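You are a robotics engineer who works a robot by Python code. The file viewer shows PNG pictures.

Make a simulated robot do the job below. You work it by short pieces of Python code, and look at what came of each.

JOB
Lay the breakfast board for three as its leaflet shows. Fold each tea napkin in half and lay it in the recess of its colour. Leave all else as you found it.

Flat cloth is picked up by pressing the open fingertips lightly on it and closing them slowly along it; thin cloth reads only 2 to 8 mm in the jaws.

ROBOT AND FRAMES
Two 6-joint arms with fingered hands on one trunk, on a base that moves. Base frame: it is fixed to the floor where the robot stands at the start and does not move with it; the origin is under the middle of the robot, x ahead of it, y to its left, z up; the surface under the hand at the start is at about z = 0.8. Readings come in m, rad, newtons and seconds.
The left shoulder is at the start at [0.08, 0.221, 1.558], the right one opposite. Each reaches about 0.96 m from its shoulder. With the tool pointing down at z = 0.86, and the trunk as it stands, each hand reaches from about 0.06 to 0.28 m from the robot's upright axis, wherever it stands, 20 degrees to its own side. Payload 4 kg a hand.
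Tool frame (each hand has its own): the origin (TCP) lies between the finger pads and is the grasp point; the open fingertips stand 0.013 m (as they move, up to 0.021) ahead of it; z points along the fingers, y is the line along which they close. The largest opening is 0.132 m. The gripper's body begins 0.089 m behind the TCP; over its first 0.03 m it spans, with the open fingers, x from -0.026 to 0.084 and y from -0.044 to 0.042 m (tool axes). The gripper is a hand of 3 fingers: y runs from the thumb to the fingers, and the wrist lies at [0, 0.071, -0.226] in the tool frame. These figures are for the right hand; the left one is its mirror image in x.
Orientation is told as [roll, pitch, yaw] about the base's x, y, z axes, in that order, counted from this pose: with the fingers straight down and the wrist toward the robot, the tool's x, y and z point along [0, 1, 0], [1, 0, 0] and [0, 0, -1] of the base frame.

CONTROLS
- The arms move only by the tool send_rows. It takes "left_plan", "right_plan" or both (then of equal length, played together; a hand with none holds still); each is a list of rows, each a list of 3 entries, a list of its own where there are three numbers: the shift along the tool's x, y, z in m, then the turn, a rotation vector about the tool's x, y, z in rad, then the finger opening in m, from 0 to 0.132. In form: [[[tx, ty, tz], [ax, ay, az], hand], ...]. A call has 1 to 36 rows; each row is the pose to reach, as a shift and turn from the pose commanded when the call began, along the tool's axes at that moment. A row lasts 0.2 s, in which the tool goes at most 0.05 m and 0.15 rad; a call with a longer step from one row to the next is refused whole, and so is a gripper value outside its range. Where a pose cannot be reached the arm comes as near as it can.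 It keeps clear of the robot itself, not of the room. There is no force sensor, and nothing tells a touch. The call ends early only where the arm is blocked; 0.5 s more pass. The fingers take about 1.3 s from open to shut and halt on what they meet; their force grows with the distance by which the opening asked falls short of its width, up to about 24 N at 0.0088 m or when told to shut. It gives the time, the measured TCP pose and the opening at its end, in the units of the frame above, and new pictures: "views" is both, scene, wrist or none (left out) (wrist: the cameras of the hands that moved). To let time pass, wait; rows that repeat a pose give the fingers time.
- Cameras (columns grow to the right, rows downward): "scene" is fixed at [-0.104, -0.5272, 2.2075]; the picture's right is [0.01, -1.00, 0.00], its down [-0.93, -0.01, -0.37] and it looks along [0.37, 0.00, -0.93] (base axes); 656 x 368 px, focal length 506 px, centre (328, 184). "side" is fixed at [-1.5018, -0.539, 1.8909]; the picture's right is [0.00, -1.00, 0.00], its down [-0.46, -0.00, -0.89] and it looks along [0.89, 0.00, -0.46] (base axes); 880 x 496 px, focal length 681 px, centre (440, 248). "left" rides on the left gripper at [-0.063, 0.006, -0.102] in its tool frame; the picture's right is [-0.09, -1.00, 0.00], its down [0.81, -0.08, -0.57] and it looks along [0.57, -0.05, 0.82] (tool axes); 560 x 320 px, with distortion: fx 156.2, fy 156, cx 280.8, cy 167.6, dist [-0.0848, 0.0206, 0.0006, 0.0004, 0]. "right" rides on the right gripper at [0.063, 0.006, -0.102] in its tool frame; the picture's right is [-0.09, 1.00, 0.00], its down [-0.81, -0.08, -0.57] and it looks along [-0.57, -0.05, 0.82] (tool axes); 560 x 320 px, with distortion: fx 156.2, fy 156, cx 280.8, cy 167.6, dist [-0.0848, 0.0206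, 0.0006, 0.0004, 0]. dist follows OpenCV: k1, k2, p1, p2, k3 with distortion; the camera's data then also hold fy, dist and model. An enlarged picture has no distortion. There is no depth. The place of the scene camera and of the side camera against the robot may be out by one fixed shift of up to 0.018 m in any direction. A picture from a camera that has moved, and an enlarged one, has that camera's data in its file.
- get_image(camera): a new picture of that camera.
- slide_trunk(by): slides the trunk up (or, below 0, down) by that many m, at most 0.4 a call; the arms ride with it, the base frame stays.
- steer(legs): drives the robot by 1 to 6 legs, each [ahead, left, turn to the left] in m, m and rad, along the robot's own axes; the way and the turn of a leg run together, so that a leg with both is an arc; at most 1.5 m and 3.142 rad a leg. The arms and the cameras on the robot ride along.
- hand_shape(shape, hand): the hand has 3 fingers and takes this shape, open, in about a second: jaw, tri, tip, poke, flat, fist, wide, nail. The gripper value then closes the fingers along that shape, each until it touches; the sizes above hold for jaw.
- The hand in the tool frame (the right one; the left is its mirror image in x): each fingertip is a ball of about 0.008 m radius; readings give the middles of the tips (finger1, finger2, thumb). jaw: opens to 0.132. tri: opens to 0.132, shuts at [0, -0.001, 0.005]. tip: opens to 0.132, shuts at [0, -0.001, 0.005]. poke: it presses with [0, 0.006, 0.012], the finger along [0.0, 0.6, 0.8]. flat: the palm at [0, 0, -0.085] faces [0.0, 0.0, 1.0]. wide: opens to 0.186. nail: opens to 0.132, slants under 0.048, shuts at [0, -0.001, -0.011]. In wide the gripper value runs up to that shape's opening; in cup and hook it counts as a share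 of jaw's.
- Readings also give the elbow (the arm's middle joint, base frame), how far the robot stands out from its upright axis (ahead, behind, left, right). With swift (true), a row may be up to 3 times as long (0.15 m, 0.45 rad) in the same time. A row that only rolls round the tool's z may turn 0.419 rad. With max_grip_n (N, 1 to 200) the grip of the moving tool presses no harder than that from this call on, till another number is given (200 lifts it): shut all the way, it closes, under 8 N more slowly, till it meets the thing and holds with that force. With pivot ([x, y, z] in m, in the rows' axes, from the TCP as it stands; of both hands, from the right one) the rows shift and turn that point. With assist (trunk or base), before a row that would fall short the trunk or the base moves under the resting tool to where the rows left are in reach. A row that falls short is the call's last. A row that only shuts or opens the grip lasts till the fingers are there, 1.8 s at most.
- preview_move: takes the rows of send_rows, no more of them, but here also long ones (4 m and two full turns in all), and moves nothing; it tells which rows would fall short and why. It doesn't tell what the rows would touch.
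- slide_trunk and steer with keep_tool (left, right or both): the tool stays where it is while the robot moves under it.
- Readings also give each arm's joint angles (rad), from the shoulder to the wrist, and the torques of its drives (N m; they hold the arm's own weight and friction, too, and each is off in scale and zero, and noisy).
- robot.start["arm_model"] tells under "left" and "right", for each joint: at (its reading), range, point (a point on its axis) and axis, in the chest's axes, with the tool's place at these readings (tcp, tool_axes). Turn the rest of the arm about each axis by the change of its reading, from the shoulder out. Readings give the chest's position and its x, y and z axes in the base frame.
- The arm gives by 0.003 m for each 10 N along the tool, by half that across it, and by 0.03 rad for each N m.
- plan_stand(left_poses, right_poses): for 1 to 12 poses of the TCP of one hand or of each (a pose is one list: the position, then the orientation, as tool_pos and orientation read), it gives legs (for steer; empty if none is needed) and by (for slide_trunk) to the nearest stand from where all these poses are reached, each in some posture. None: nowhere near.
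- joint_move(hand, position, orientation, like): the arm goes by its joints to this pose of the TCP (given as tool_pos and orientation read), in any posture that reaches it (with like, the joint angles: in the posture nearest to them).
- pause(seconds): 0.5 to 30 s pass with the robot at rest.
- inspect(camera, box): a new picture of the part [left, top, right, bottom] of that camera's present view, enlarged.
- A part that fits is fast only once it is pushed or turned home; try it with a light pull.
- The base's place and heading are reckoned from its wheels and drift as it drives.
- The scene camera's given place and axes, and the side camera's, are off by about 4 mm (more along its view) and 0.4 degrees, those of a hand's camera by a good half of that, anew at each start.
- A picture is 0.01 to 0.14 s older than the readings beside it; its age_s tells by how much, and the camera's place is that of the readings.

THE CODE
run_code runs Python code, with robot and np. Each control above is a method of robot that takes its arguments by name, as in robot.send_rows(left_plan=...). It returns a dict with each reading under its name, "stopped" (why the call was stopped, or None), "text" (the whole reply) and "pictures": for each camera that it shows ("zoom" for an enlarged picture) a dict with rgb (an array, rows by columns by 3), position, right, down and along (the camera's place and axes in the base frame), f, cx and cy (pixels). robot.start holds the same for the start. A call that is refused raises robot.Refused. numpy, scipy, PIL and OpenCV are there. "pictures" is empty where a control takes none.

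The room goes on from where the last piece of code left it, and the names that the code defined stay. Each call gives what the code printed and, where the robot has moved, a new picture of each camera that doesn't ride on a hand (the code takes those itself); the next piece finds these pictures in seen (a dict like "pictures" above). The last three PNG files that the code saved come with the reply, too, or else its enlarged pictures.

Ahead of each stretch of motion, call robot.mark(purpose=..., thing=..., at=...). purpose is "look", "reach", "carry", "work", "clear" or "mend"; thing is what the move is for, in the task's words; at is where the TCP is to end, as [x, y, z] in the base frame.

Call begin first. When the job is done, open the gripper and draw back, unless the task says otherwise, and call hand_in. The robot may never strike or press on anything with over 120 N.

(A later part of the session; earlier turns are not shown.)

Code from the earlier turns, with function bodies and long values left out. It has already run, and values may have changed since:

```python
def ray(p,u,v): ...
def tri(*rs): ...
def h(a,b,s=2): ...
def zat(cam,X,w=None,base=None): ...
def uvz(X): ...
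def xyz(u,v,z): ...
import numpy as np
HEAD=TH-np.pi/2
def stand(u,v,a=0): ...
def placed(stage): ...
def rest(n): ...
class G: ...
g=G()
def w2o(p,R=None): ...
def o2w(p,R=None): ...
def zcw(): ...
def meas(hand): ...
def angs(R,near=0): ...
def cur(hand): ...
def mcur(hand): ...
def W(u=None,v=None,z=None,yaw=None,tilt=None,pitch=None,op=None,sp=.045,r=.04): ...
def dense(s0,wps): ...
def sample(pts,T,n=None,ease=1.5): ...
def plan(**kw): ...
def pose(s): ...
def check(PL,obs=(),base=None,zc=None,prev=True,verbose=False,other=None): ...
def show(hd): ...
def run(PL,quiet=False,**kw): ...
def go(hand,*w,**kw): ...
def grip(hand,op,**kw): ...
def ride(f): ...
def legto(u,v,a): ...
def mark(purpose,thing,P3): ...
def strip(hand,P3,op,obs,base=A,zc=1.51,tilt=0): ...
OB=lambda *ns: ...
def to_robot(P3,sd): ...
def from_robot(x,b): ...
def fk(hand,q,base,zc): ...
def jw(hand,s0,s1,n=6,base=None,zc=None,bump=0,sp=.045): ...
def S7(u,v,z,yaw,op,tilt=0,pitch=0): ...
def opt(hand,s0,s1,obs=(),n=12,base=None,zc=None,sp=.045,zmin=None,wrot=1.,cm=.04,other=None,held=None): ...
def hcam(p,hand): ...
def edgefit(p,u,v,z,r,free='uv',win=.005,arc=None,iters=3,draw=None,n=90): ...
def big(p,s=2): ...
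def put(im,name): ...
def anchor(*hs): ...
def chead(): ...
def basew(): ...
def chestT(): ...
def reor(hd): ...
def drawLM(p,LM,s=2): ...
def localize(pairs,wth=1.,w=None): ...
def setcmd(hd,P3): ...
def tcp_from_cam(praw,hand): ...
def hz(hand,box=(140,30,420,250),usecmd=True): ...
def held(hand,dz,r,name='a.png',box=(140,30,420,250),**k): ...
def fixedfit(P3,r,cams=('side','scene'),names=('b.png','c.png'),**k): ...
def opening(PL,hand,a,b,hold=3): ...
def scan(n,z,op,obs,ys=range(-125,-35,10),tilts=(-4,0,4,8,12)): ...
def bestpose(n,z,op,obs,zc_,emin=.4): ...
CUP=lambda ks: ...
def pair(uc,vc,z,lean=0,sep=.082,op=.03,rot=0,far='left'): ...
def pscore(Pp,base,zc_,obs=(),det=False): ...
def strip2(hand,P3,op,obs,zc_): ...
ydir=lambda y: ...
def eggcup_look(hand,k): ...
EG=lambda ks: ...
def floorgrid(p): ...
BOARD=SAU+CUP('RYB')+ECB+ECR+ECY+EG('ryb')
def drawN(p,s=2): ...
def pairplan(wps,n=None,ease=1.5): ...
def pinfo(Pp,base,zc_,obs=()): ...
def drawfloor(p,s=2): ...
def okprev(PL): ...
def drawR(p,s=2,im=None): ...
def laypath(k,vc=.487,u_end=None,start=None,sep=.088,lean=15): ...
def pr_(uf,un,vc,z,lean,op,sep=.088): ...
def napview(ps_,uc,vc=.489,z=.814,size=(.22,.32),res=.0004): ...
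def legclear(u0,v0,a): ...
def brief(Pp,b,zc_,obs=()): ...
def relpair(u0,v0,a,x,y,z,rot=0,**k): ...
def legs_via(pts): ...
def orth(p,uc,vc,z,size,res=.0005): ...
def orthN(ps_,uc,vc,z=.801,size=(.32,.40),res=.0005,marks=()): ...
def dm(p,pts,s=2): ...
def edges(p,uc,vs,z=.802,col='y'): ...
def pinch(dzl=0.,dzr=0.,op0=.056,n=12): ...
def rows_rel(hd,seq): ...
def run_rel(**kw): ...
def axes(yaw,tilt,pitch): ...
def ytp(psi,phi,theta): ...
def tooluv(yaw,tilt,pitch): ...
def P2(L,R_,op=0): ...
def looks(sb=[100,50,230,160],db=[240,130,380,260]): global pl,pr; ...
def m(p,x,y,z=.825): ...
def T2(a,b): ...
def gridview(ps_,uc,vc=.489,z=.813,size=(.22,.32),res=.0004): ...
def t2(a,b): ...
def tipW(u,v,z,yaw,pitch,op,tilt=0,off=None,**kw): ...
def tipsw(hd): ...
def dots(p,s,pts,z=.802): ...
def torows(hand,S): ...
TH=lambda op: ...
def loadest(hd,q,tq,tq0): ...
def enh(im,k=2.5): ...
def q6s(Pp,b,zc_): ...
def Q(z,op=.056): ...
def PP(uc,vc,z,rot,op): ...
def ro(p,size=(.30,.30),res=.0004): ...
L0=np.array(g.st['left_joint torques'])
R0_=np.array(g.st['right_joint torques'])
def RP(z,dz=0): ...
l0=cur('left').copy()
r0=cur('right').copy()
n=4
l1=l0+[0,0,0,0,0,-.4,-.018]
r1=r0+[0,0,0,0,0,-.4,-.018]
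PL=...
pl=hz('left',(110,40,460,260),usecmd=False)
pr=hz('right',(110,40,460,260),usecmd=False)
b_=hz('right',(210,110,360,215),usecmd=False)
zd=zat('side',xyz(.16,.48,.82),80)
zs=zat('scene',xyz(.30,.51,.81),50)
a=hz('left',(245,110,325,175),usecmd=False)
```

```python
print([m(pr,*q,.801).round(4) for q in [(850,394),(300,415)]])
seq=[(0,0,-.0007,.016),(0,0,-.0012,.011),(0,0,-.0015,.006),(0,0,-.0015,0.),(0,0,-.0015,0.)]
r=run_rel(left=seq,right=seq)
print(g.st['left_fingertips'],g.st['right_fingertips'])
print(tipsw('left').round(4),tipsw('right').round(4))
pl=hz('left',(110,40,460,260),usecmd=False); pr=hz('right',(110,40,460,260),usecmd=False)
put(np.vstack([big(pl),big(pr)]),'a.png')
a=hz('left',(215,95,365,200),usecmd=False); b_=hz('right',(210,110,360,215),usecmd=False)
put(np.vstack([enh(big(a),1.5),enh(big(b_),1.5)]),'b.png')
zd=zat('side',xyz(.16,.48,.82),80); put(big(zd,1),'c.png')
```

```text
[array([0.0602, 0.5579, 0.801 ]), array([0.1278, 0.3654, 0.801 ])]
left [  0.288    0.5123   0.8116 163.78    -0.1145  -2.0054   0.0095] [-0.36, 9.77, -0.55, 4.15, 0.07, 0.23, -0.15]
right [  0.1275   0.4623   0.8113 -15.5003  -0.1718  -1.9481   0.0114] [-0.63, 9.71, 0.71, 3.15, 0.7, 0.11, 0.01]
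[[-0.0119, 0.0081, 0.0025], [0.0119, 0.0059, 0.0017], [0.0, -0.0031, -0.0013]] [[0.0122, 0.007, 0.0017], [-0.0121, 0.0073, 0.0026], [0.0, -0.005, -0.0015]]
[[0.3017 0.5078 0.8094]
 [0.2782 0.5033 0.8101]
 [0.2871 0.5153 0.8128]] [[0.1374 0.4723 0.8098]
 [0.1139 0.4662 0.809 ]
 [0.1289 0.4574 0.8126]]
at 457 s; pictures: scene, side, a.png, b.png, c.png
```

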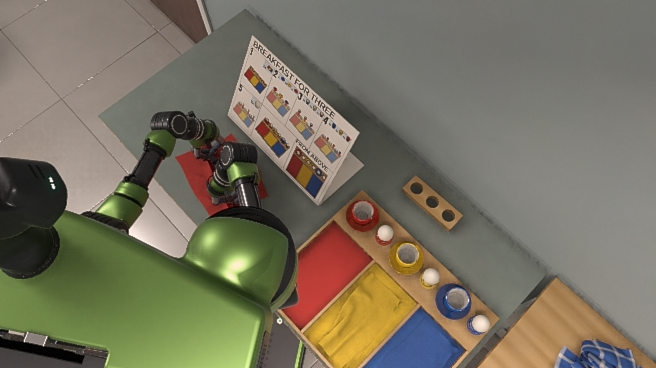

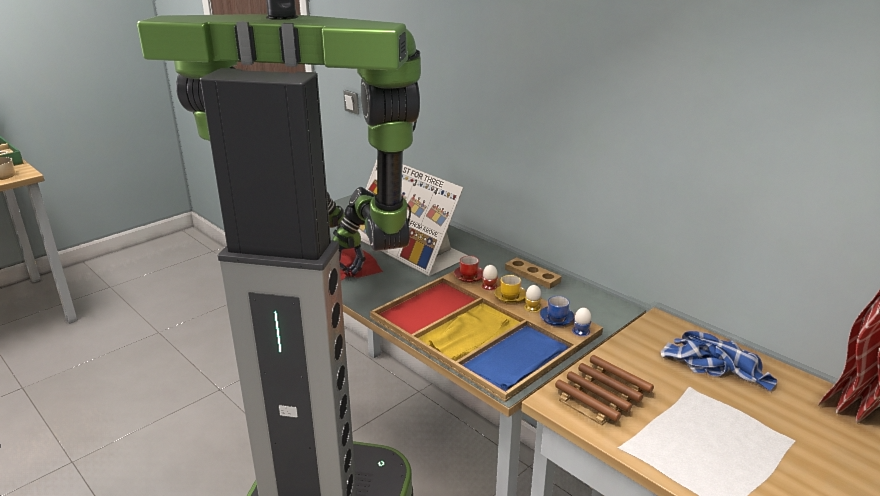

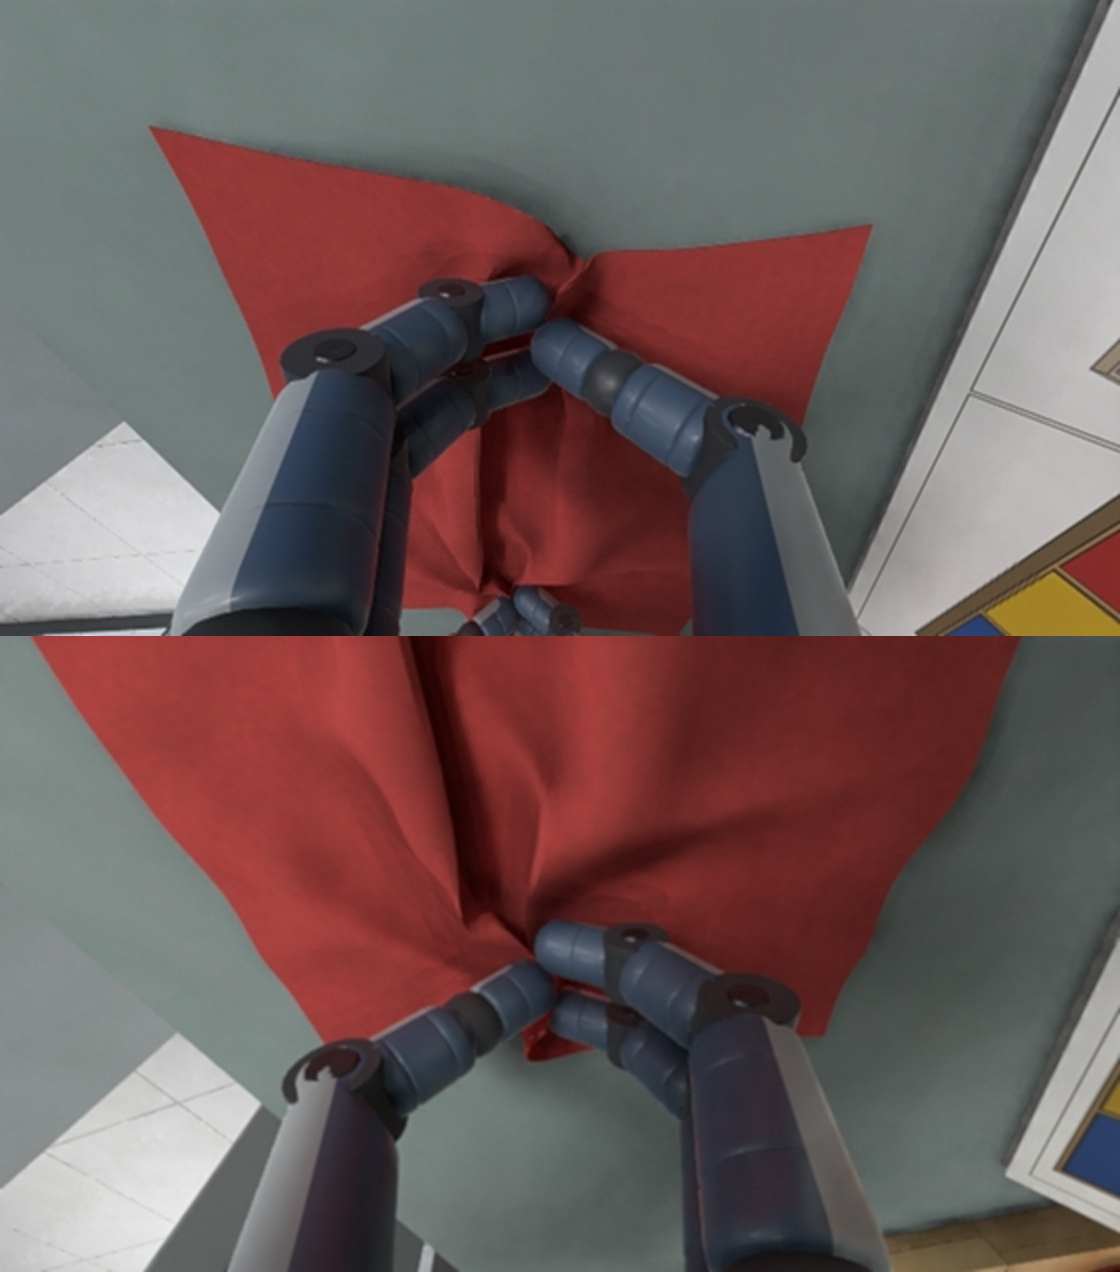

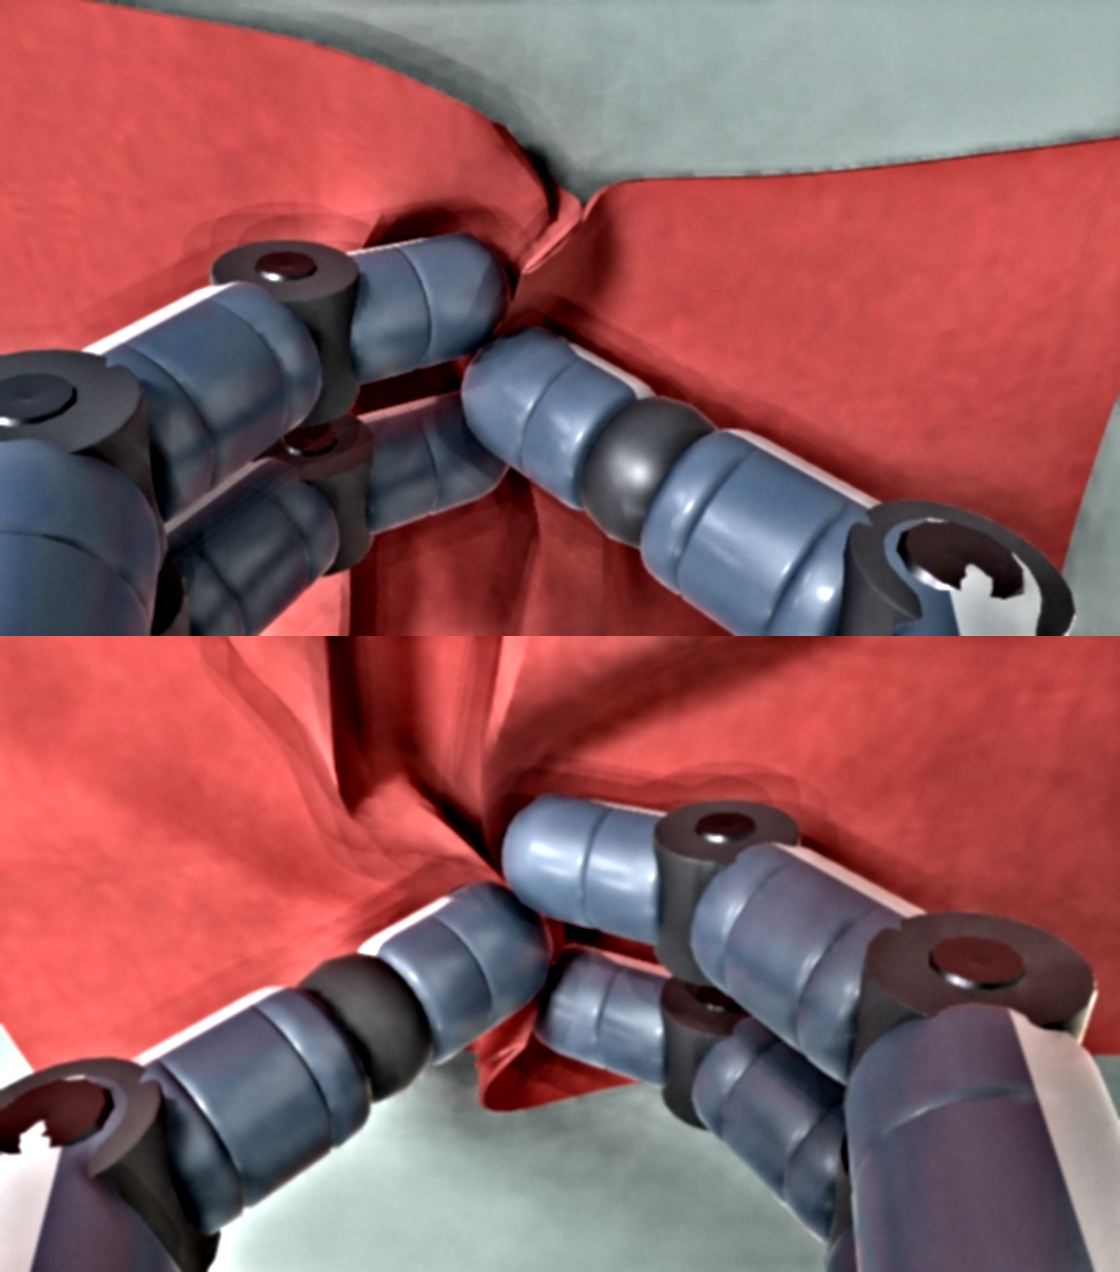

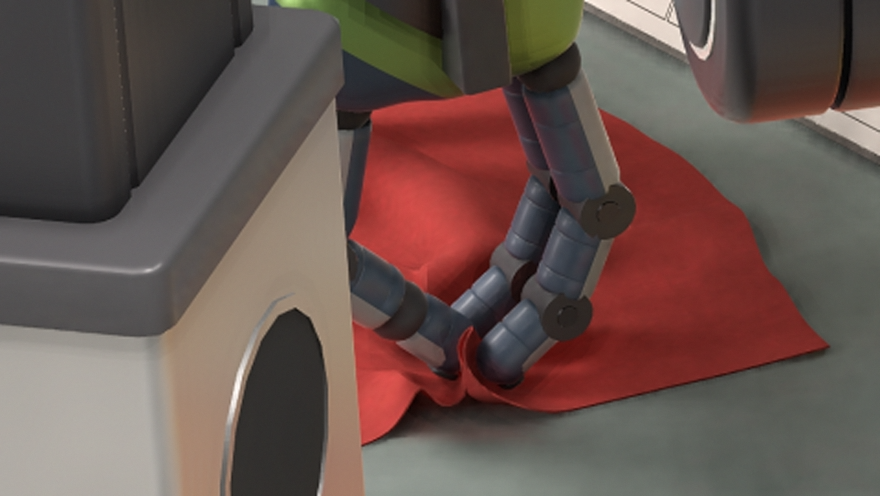

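```python
anchor()
mark('carry','red tea napkin',(.288,.512,.875))
seq=[(0,0,z,0.) for z in (.003,.007,.013,.021,.031,.043,.055,.064)]
r=run_rel(left=seq,right=seq)
print(g.st['left_fingertips'],g.st['right_fingertips'])
pl=hz('left',(110,40,460,260),usecmd=False); pr=hz('right',(110,40,460,260),usecmd=False)
put(np.vstack([big(pl),big(pr)]),'a.png')
zd=zat('side',xyz(.16,.48,.84),90); put(big(zd,1),'b.png')
zs=zat('scene',xyz(.22,.48,.83),120); put(big(zs,2),'c.png')
```

```text
left [  0.2884   0.5123   0.872  163.8477   0.1718  -2.12     0.0042] [-0.1, 12.98, -0.58, 7.09, 0.3, 0.28, -0.06]
right [  0.128    0.4616   0.8715 -15.5069  -0.4009  -1.7762   0.0074] [0.31, 14.11, 0.43, 6.83, 0.5, -0.18, 0.1]
[[-0.0122, 0.0071, 0.0029], [0.0116, 0.0026, 0.0019], [-0.0002, -0.0012, -0.0008]] [[0.0123, 0.0063, 0.0033], [-0.0119, 0.0066, 0.0028], [-0.0001, -0.0051, -0.0005]]
at 460 s; pictures: scene, side, a.png, b.png, c.png
```

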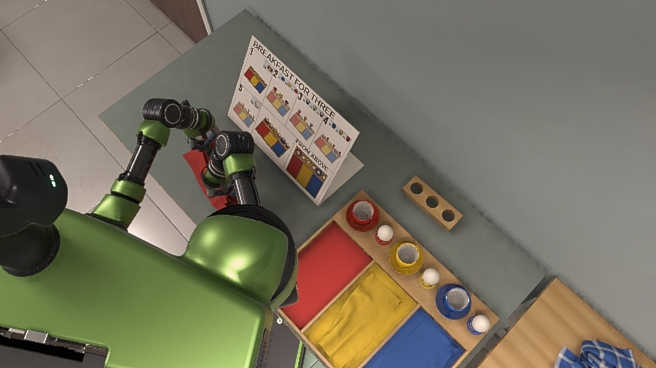

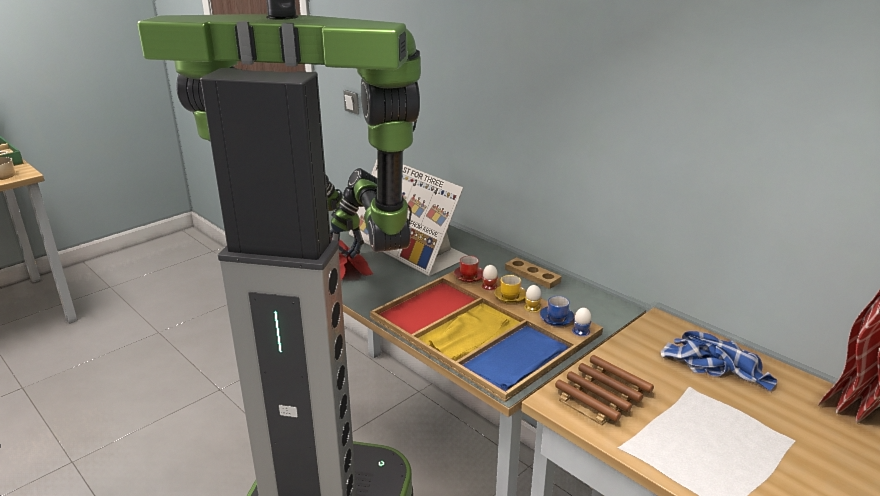

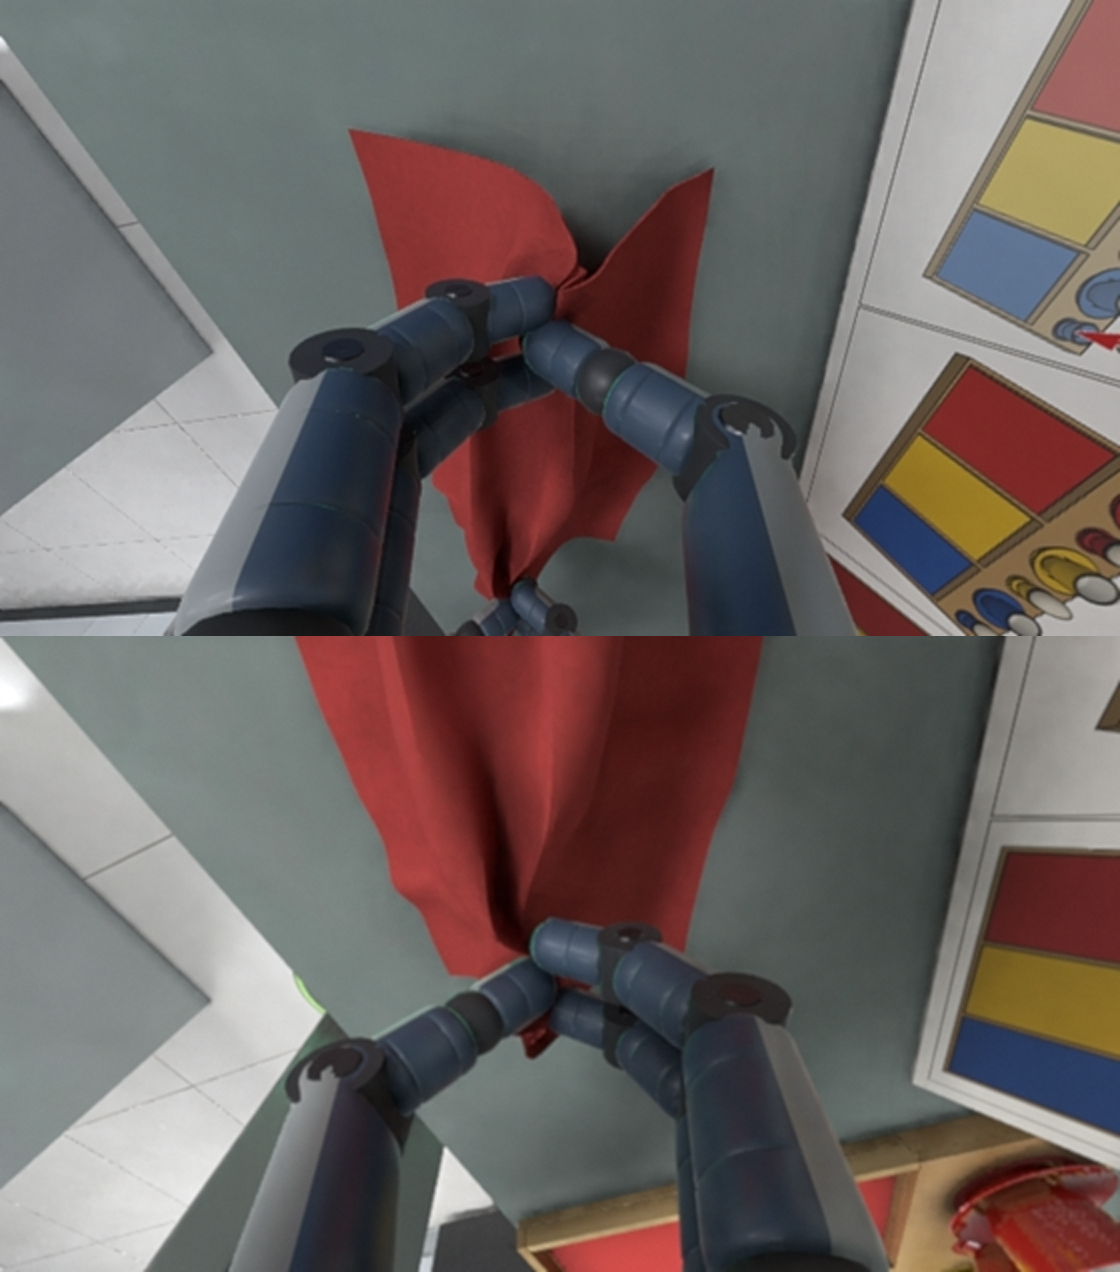

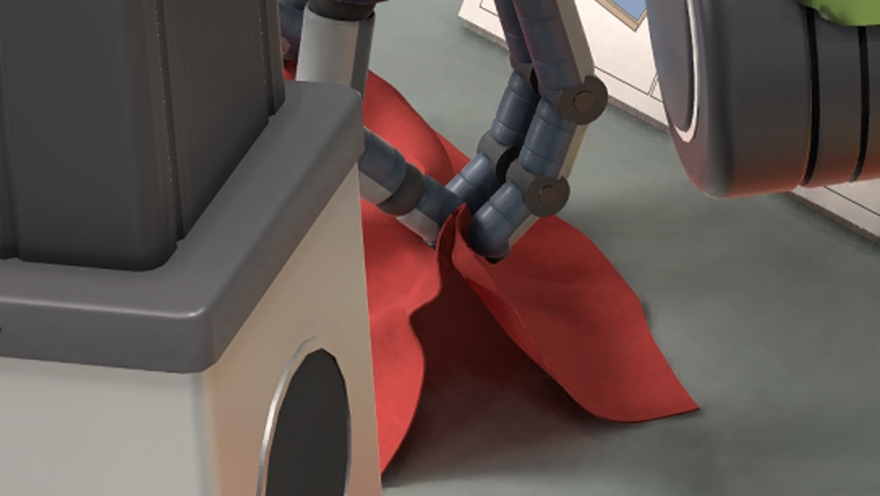

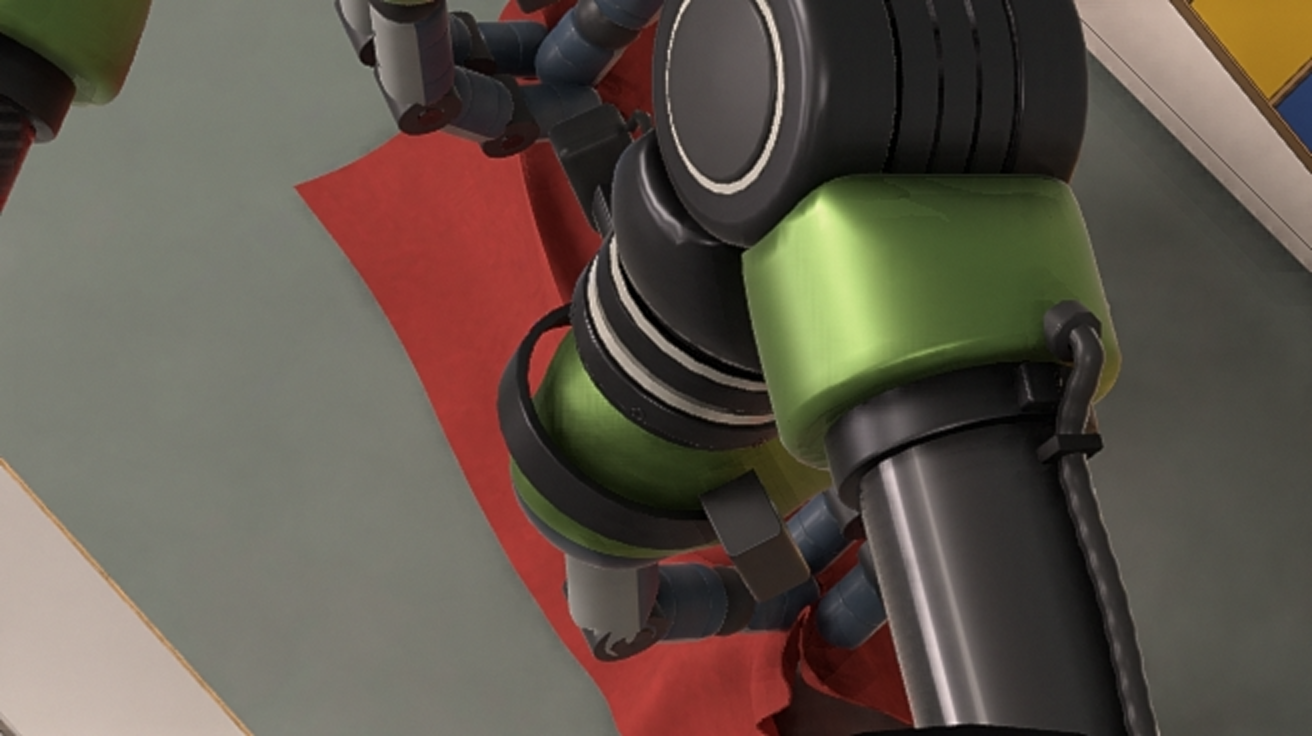

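```python
anchor()
l0=cur('left'); r0=cur('right'); print(l0,r0)
SEP=.0838
cc=(l0[:2]+r0[:2])/2; rot0=np.degrees(np.arctan2(*(l0[:2]-r0[:2]))); print(cc,rot0)
b=basew(); ub,vb=uvz([b[0],b[1],0])[:2]; ab=np.degrees(b[2]-HEAD); s,c=np.sin(np.radians(ab)),np.cos(np.radians(ab))
x,y=.458,.085; ce=(ub+x*s+y*c,vb+x*c-y*s); print(ce)
def PP(uc,vc,z,rot,pit=0):
    P=pair(uc,vc,z,sep=SEP,op=0,rot=rot)
    for k in P: P[k][5]=pit; P[k][3]+=1.5
    return P
PL=pairplan([(PP(cc[0],cc[1],.905,68,-1.5),dict(sp=.013,r=.02)),(PP((cc[0]+ce[0])/2,(cc[1]+ce[1])/2,.945,55,-1),dict(sp=.016,r=.02)),(PP(ce[0],ce[1],.965,ab+3),dict(sp=.016))])
ok=okprev(PL)
for u0 in [-.135,-.15,-.165]:
  for v0 in [.03]:
    print(u0,v0,[brief(Pq,stand(u0,v0,0),1.466,BOARD) for Pq in [pair(u0+.085,.49,.965,0,SEP,0,3),pair(-.066,.49,.934,2,SEP,0),pair(-.128,.49,.922,6,SEP,0),pair(-.183,.49,.872,12,SEP,0),pair(-.262,.49,.832,15,SEP,0),pair(-.262,.49,.90,15,SEP,.045)]])
```

```text
[  0.2884   0.5123   0.872  164.       0.      -2.2      0.    ] [  0.128    0.4616   0.8715 -16.       0.      -2.1      0.    ]
[0.2082 0.4869] 72.4546240788688
(np.float64(0.21635659845540567), np.float64(0.46482595840762986))
left 10 rows {'wall': (373, 10), 'leaf': (106, 1), 'table': (140, 1), 'col': (92, 1), 'obj': (416, 10)} jm [1.74 1.27 0.88 2.17 0.3  0.69] |q6|min 1.23 dq 0.08
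right 10 rows {'wall': (399, 1), 'leaf': (150, 1), 'table': (129, 1), 'col': (43, 10), 'obj': (277, 1)} jm [1.22 1.18 0.63 2.17 0.2  0.75] |q6|min 1.55 dq 0.12
arm-arm 18 mm row 8
preview: every row is in reach
-0.135 0.03 ['s43 aa20 el1.65/1.93', 's40 aa20 el1.56/1.90', 's40 aa20 el1.46/1.96', 's34 aa20 el1.18/1.85', 's25 aa20 el0.70/1.71', 's23 aa20 el1.02/1.92']
-0.15 0.03 ['s43 aa20 el1.65/1.93', 's40 aa20 el1.57/1.88', 's40 aa20 el1.48/1.94', 's36 aa20 el1.21/1.84', 's26 aa20 el0.78/1.71', 's24 aa20 el1.07/1.92']
-0.165 0.03 ['s43 aa20 el1.65/1.93', 's41 aa20 el1.57/1.85', 's40 aa20 el1.49/1.92', 's37 aa20 el1.24/1.83', 's27 aa20 el0.84/1.71', 's26 aa20 el1.11/1.92']
at 460 s; pictures: scene, side
```

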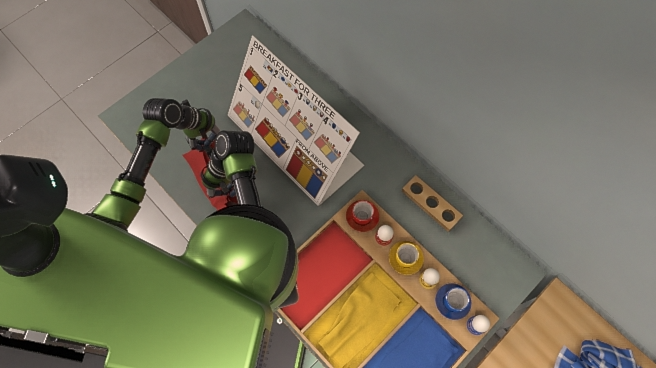

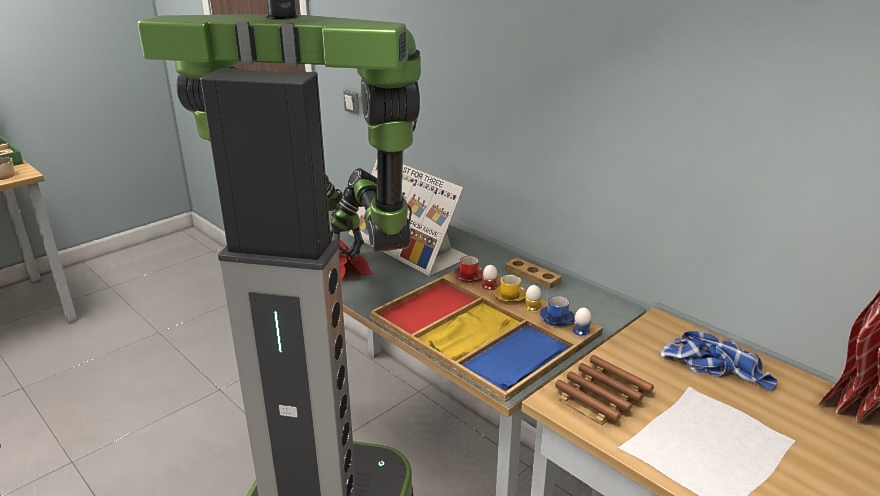

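```python
mark('carry','red tea napkin',tuple(np.array(PL['left'])[-1,:3]))
r=run(PL)
pl=hz('left',(110,40,460,260),usecmd=False); pr=hz('right',(110,40,460,260),usecmd=False)
put(np.vstack([big(pl),big(pr)]),'a.png')
zd=zat('side',xyz(.19,.45,.90),100); put(big(zd,1),'b.png')
zs=zat('scene',xyz(.22,.47,.90),120); put(big(zs,2),'c.png')
```

```text
left meas [  0.2699   0.5292   0.965  129.807    0.2292   0.1719   0.0029] err [ 0.0015 -0.0013  0.     -0.1114  0.2292  0.1719] 
   tips [[-0.0113, 0.0057, 0.0027], [0.0116, 0.0026, 0.0019], [-0.0002, -0.0012, -0.0008]] q [-0.126, 0.239, 0.0, 1.674, 0.689, -1.707, 1.946] zc 1.4679
right meas [  0.164    0.4004   0.9656 -49.4705  -0.1146   0.1719   0.0073] err [-0.0003  0.0012  0.0006  0.6111 -0.1146  0.1719] 
   tips [[0.0123, 0.0063, 0.0033], [-0.0119, 0.0066, 0.0028], [-0.0001, -0.0051, -0.0005]] q [-0.653, 0.03, 0.0, 1.939, 0.576, -1.55, 2.25] zc 1.4679
at 465 s; pictures: scene, side, a.png, b.png, c.png
```

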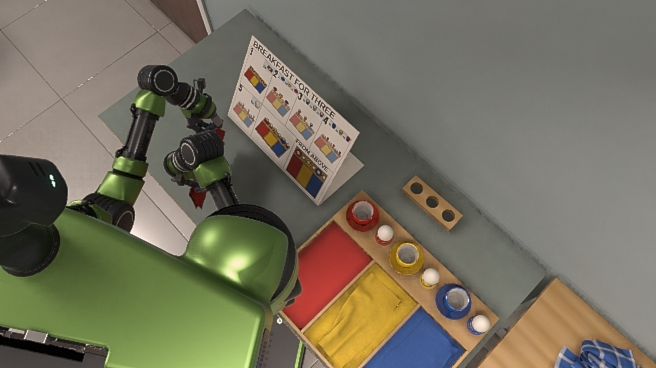

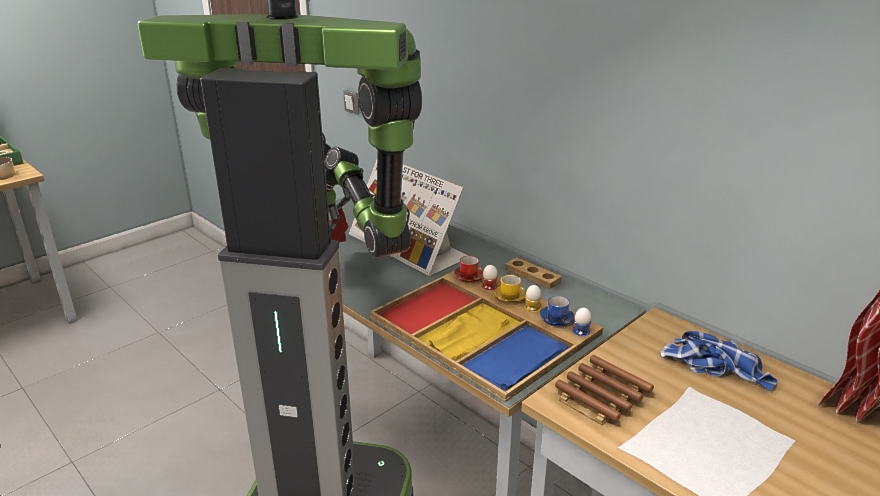

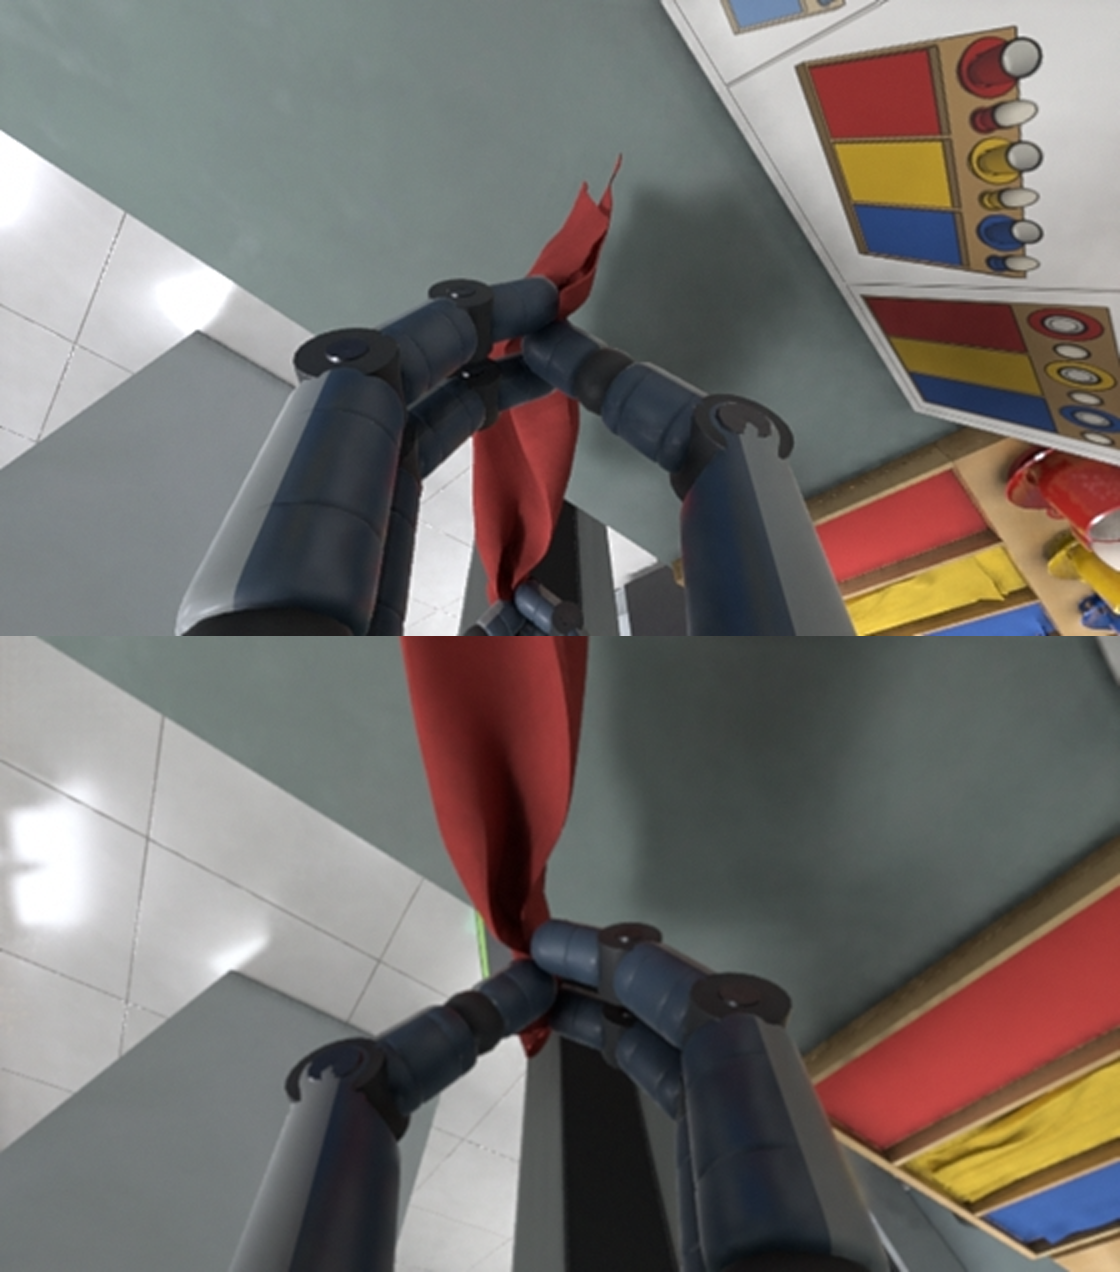

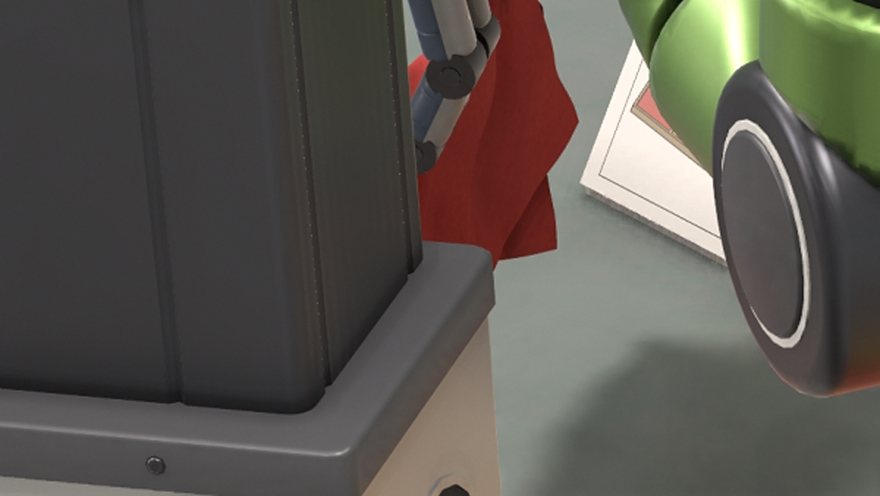

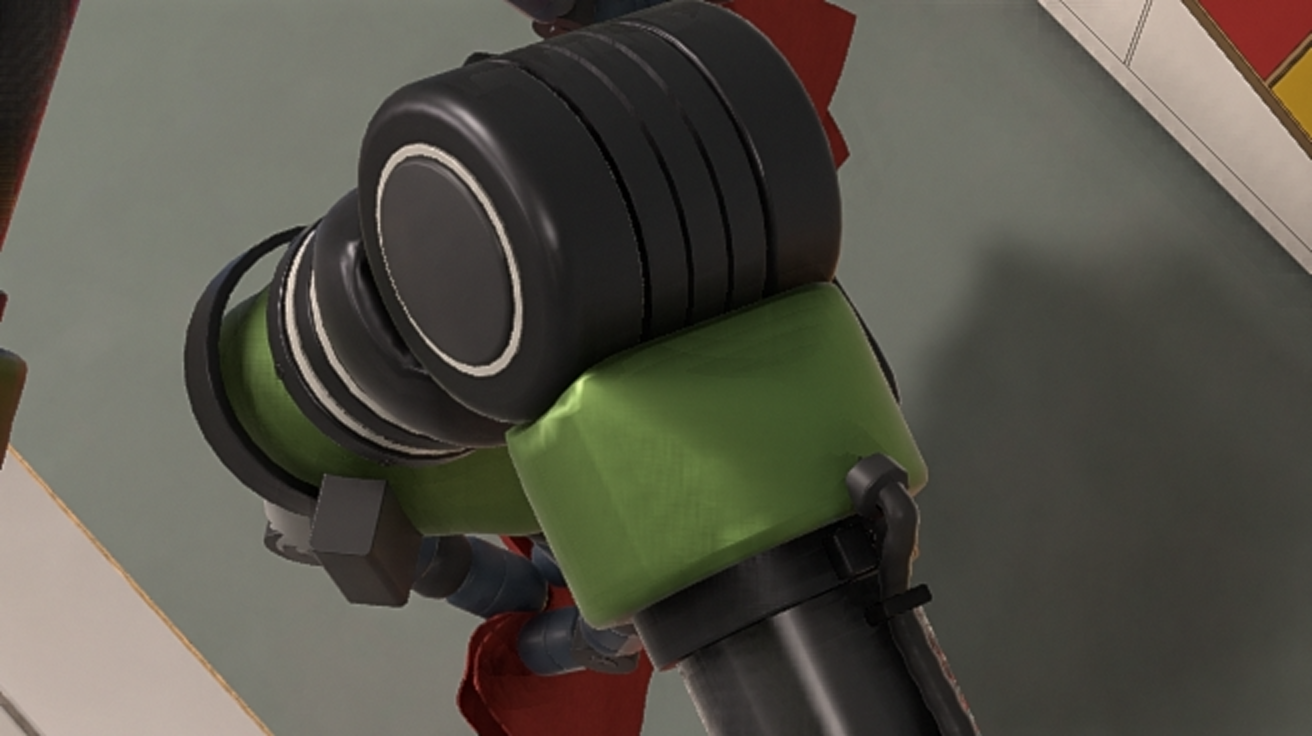

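```python
def t3(*rs):
    o=tri(*rs); return uvz(o[0]).round(4),np.round(o[1],4)
print(t3(ray(pl,*h(621,155)),ray(zd,577,122),ray(zs,*h(857,15))))
print(t3(ray(pl,*h(586,183)),ray(zd,556,248),ray(zs,*h(848,160))))
print(t3(ray(pl,*h(621,155)),ray(zd,556,248)),t3(ray(pl,*h(586,183)),ray(zd,577,122)))
a=hz('left',(250,70,340,170),usecmd=False); put(enh(big(a),1),'a.png')
zs=zat('scene',xyz(.29,.56,.90),60); put(big(zs,2),'b.png')
zs=zat('scene',xyz(.14,.38,.90),60); put(big(zs,2),'c.png')
```

```text
(array([0.2774, 0.5769, 0.88  ]), array([0.0005, 0.0004, 0.0008]))
(array([0.2696, 0.5562, 0.8345]), array([0.0011, 0.0009, 0.0008]))
(array([0.2721, 0.5695, 0.8315]), array([0.0088, 0.0088])) (array([0.2756, 0.5657, 0.8831]), array([0.0077, 0.0077]))
at 465 s; pictures: a.png, b.png, c.png
```

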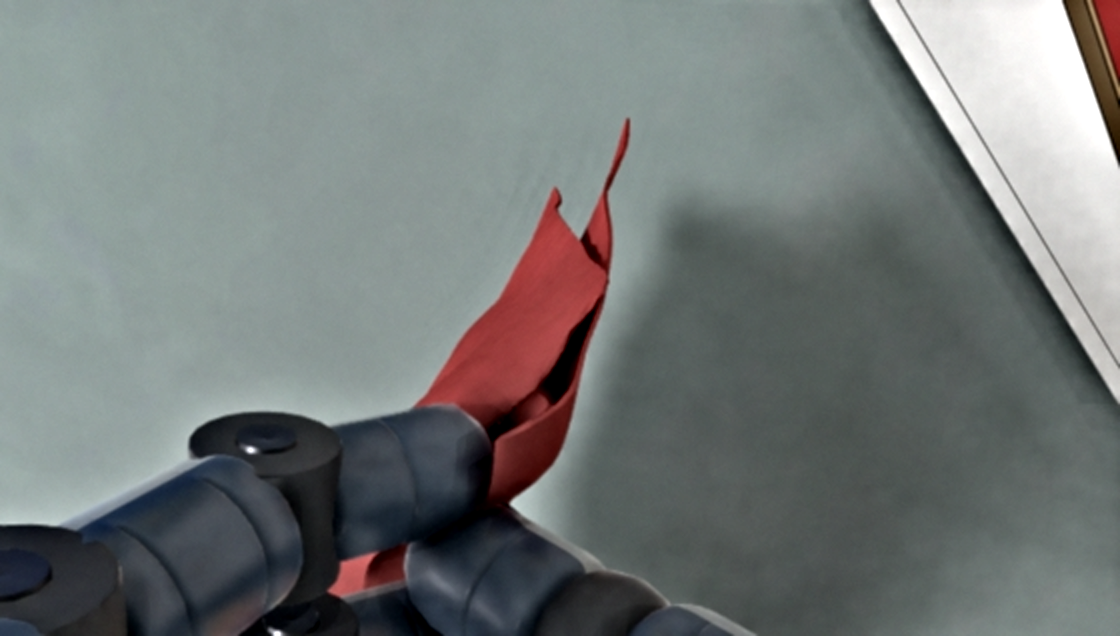

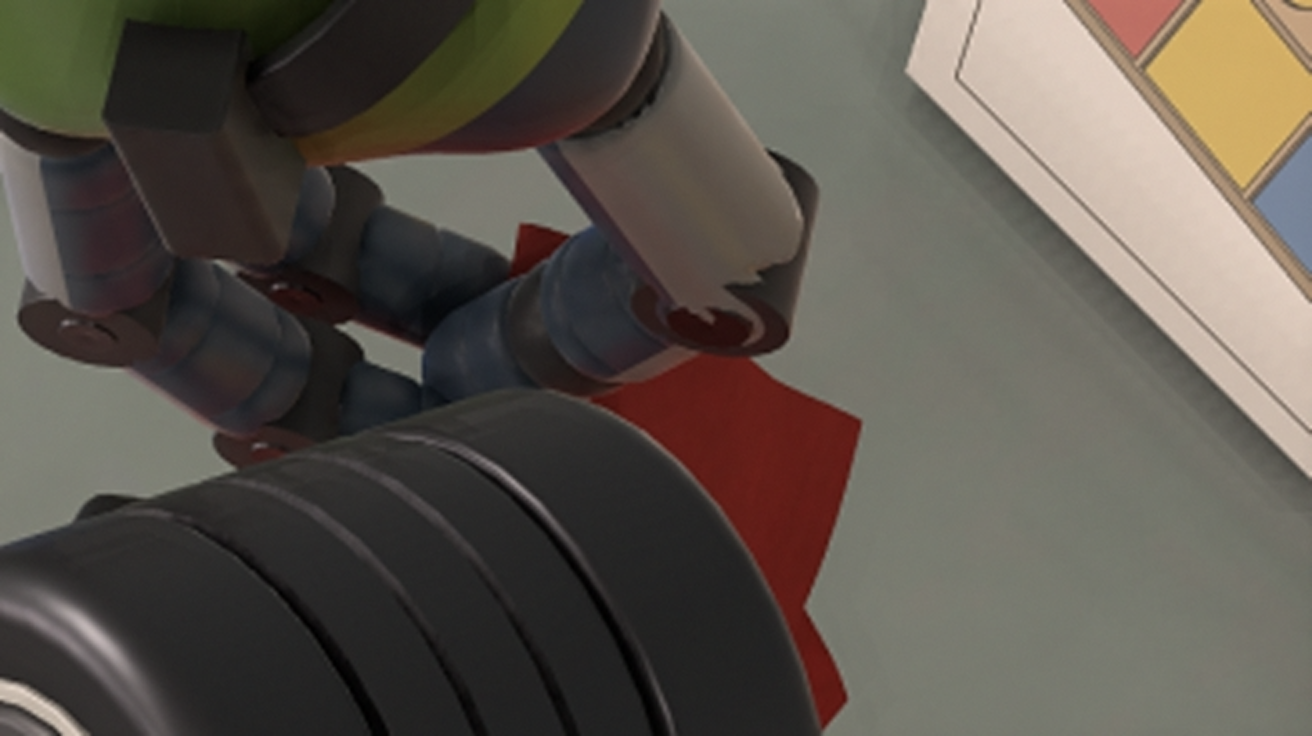

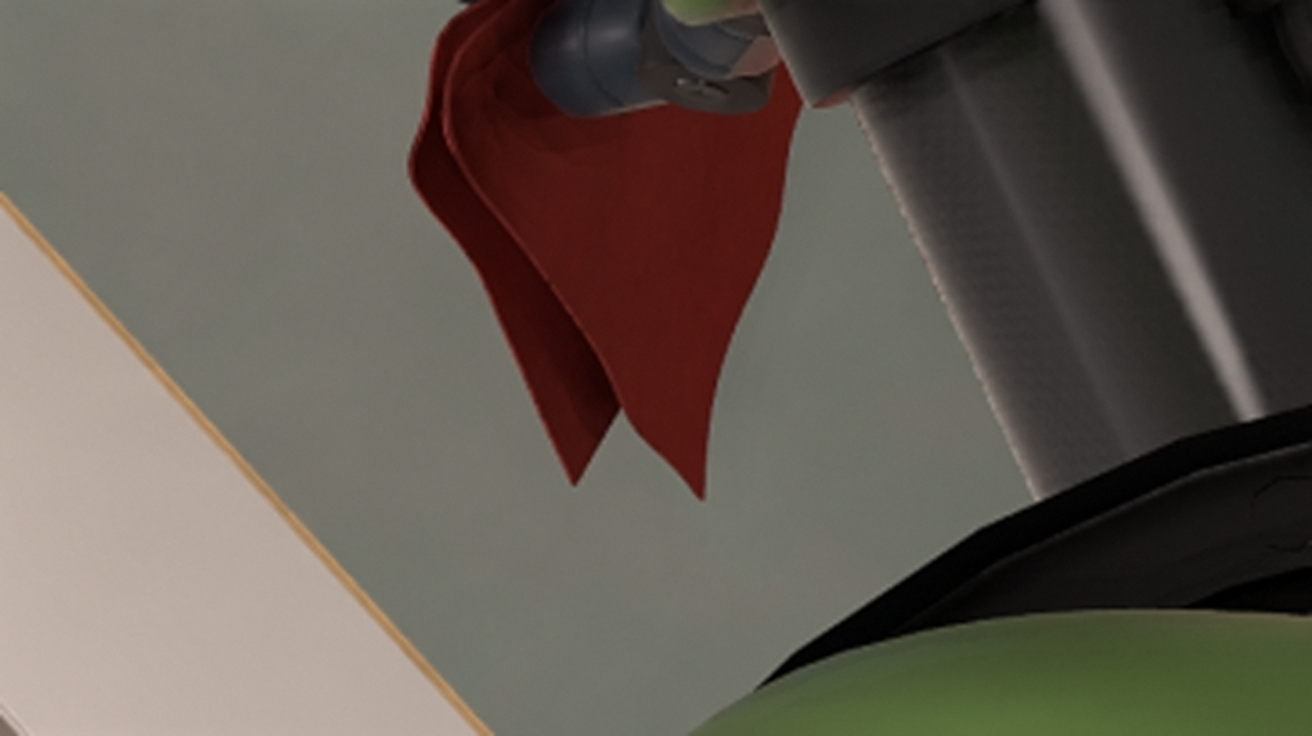

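```python
import inspect as _i
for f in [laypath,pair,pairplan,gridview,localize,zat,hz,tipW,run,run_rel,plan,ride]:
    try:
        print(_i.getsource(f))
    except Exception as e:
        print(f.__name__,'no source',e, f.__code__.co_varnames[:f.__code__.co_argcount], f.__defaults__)
print(cur('left'),cur('right'),basew(),zcw())
a=robot.get_image(camera='scene')['pictures']['scene']; put(a['rgb'],'a.png')
b=robot.get_image(camera='side')['pictures']['side']; put(b['rgb'],'b.png')
```

```text
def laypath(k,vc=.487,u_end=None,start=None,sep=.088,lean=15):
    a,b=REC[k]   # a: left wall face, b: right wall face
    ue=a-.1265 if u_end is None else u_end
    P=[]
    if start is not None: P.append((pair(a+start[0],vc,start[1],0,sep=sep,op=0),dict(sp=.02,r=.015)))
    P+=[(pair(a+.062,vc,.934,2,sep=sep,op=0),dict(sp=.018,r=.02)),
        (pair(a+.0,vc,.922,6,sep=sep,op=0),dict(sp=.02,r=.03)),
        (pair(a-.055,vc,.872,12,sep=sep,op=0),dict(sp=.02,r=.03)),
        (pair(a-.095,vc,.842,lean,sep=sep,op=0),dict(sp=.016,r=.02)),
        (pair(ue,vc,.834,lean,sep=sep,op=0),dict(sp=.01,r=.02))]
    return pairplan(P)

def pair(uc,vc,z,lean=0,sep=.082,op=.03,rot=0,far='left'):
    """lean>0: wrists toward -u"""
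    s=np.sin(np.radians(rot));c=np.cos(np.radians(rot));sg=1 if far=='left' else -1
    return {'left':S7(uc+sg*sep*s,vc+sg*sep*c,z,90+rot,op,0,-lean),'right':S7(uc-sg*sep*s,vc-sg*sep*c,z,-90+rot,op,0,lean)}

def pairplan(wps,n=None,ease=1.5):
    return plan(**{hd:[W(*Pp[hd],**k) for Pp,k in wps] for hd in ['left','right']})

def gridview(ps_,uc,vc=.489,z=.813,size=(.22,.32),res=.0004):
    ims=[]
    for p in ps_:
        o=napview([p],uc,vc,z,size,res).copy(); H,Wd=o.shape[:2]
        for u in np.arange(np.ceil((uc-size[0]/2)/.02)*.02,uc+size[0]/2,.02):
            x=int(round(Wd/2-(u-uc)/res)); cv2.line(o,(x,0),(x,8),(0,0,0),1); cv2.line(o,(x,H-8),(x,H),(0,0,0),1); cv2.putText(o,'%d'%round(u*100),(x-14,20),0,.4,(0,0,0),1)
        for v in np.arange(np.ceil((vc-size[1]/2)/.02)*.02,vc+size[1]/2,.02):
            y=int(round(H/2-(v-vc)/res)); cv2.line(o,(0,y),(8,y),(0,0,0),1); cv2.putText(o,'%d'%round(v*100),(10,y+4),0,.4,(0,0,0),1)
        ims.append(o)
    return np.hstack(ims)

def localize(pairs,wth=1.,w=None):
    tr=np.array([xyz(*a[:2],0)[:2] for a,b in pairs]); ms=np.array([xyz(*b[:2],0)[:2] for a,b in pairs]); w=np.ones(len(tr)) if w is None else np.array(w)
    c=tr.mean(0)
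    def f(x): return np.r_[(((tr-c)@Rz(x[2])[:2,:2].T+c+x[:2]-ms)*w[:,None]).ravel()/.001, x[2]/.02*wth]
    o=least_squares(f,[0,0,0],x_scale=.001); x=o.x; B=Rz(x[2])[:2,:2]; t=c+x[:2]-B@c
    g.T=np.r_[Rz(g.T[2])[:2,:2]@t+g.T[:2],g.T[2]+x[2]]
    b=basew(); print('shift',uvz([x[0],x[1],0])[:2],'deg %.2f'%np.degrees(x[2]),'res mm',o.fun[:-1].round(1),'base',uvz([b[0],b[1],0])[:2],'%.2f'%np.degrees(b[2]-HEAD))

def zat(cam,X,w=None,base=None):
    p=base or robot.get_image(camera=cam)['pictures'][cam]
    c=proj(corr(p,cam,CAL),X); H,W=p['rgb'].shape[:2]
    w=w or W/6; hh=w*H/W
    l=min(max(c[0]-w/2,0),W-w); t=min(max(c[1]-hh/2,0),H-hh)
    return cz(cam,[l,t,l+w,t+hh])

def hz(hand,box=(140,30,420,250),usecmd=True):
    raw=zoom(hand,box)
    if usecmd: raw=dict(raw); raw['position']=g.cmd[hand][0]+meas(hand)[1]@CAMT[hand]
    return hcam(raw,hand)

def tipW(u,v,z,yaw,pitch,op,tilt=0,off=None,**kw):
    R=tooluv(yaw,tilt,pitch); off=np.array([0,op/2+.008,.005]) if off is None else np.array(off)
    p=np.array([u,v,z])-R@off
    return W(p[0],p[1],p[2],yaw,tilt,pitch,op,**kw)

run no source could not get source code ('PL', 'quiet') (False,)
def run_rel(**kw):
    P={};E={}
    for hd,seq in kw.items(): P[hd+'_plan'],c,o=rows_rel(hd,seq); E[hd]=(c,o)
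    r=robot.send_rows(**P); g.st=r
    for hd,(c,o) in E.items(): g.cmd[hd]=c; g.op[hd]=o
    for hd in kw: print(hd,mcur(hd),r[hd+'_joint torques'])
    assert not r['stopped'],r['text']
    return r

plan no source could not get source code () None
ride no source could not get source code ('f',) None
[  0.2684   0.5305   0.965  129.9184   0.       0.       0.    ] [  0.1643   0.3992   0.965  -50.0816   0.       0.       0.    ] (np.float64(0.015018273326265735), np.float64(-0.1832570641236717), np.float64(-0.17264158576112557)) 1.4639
at 465 s; pictures: a.png, b.png
```

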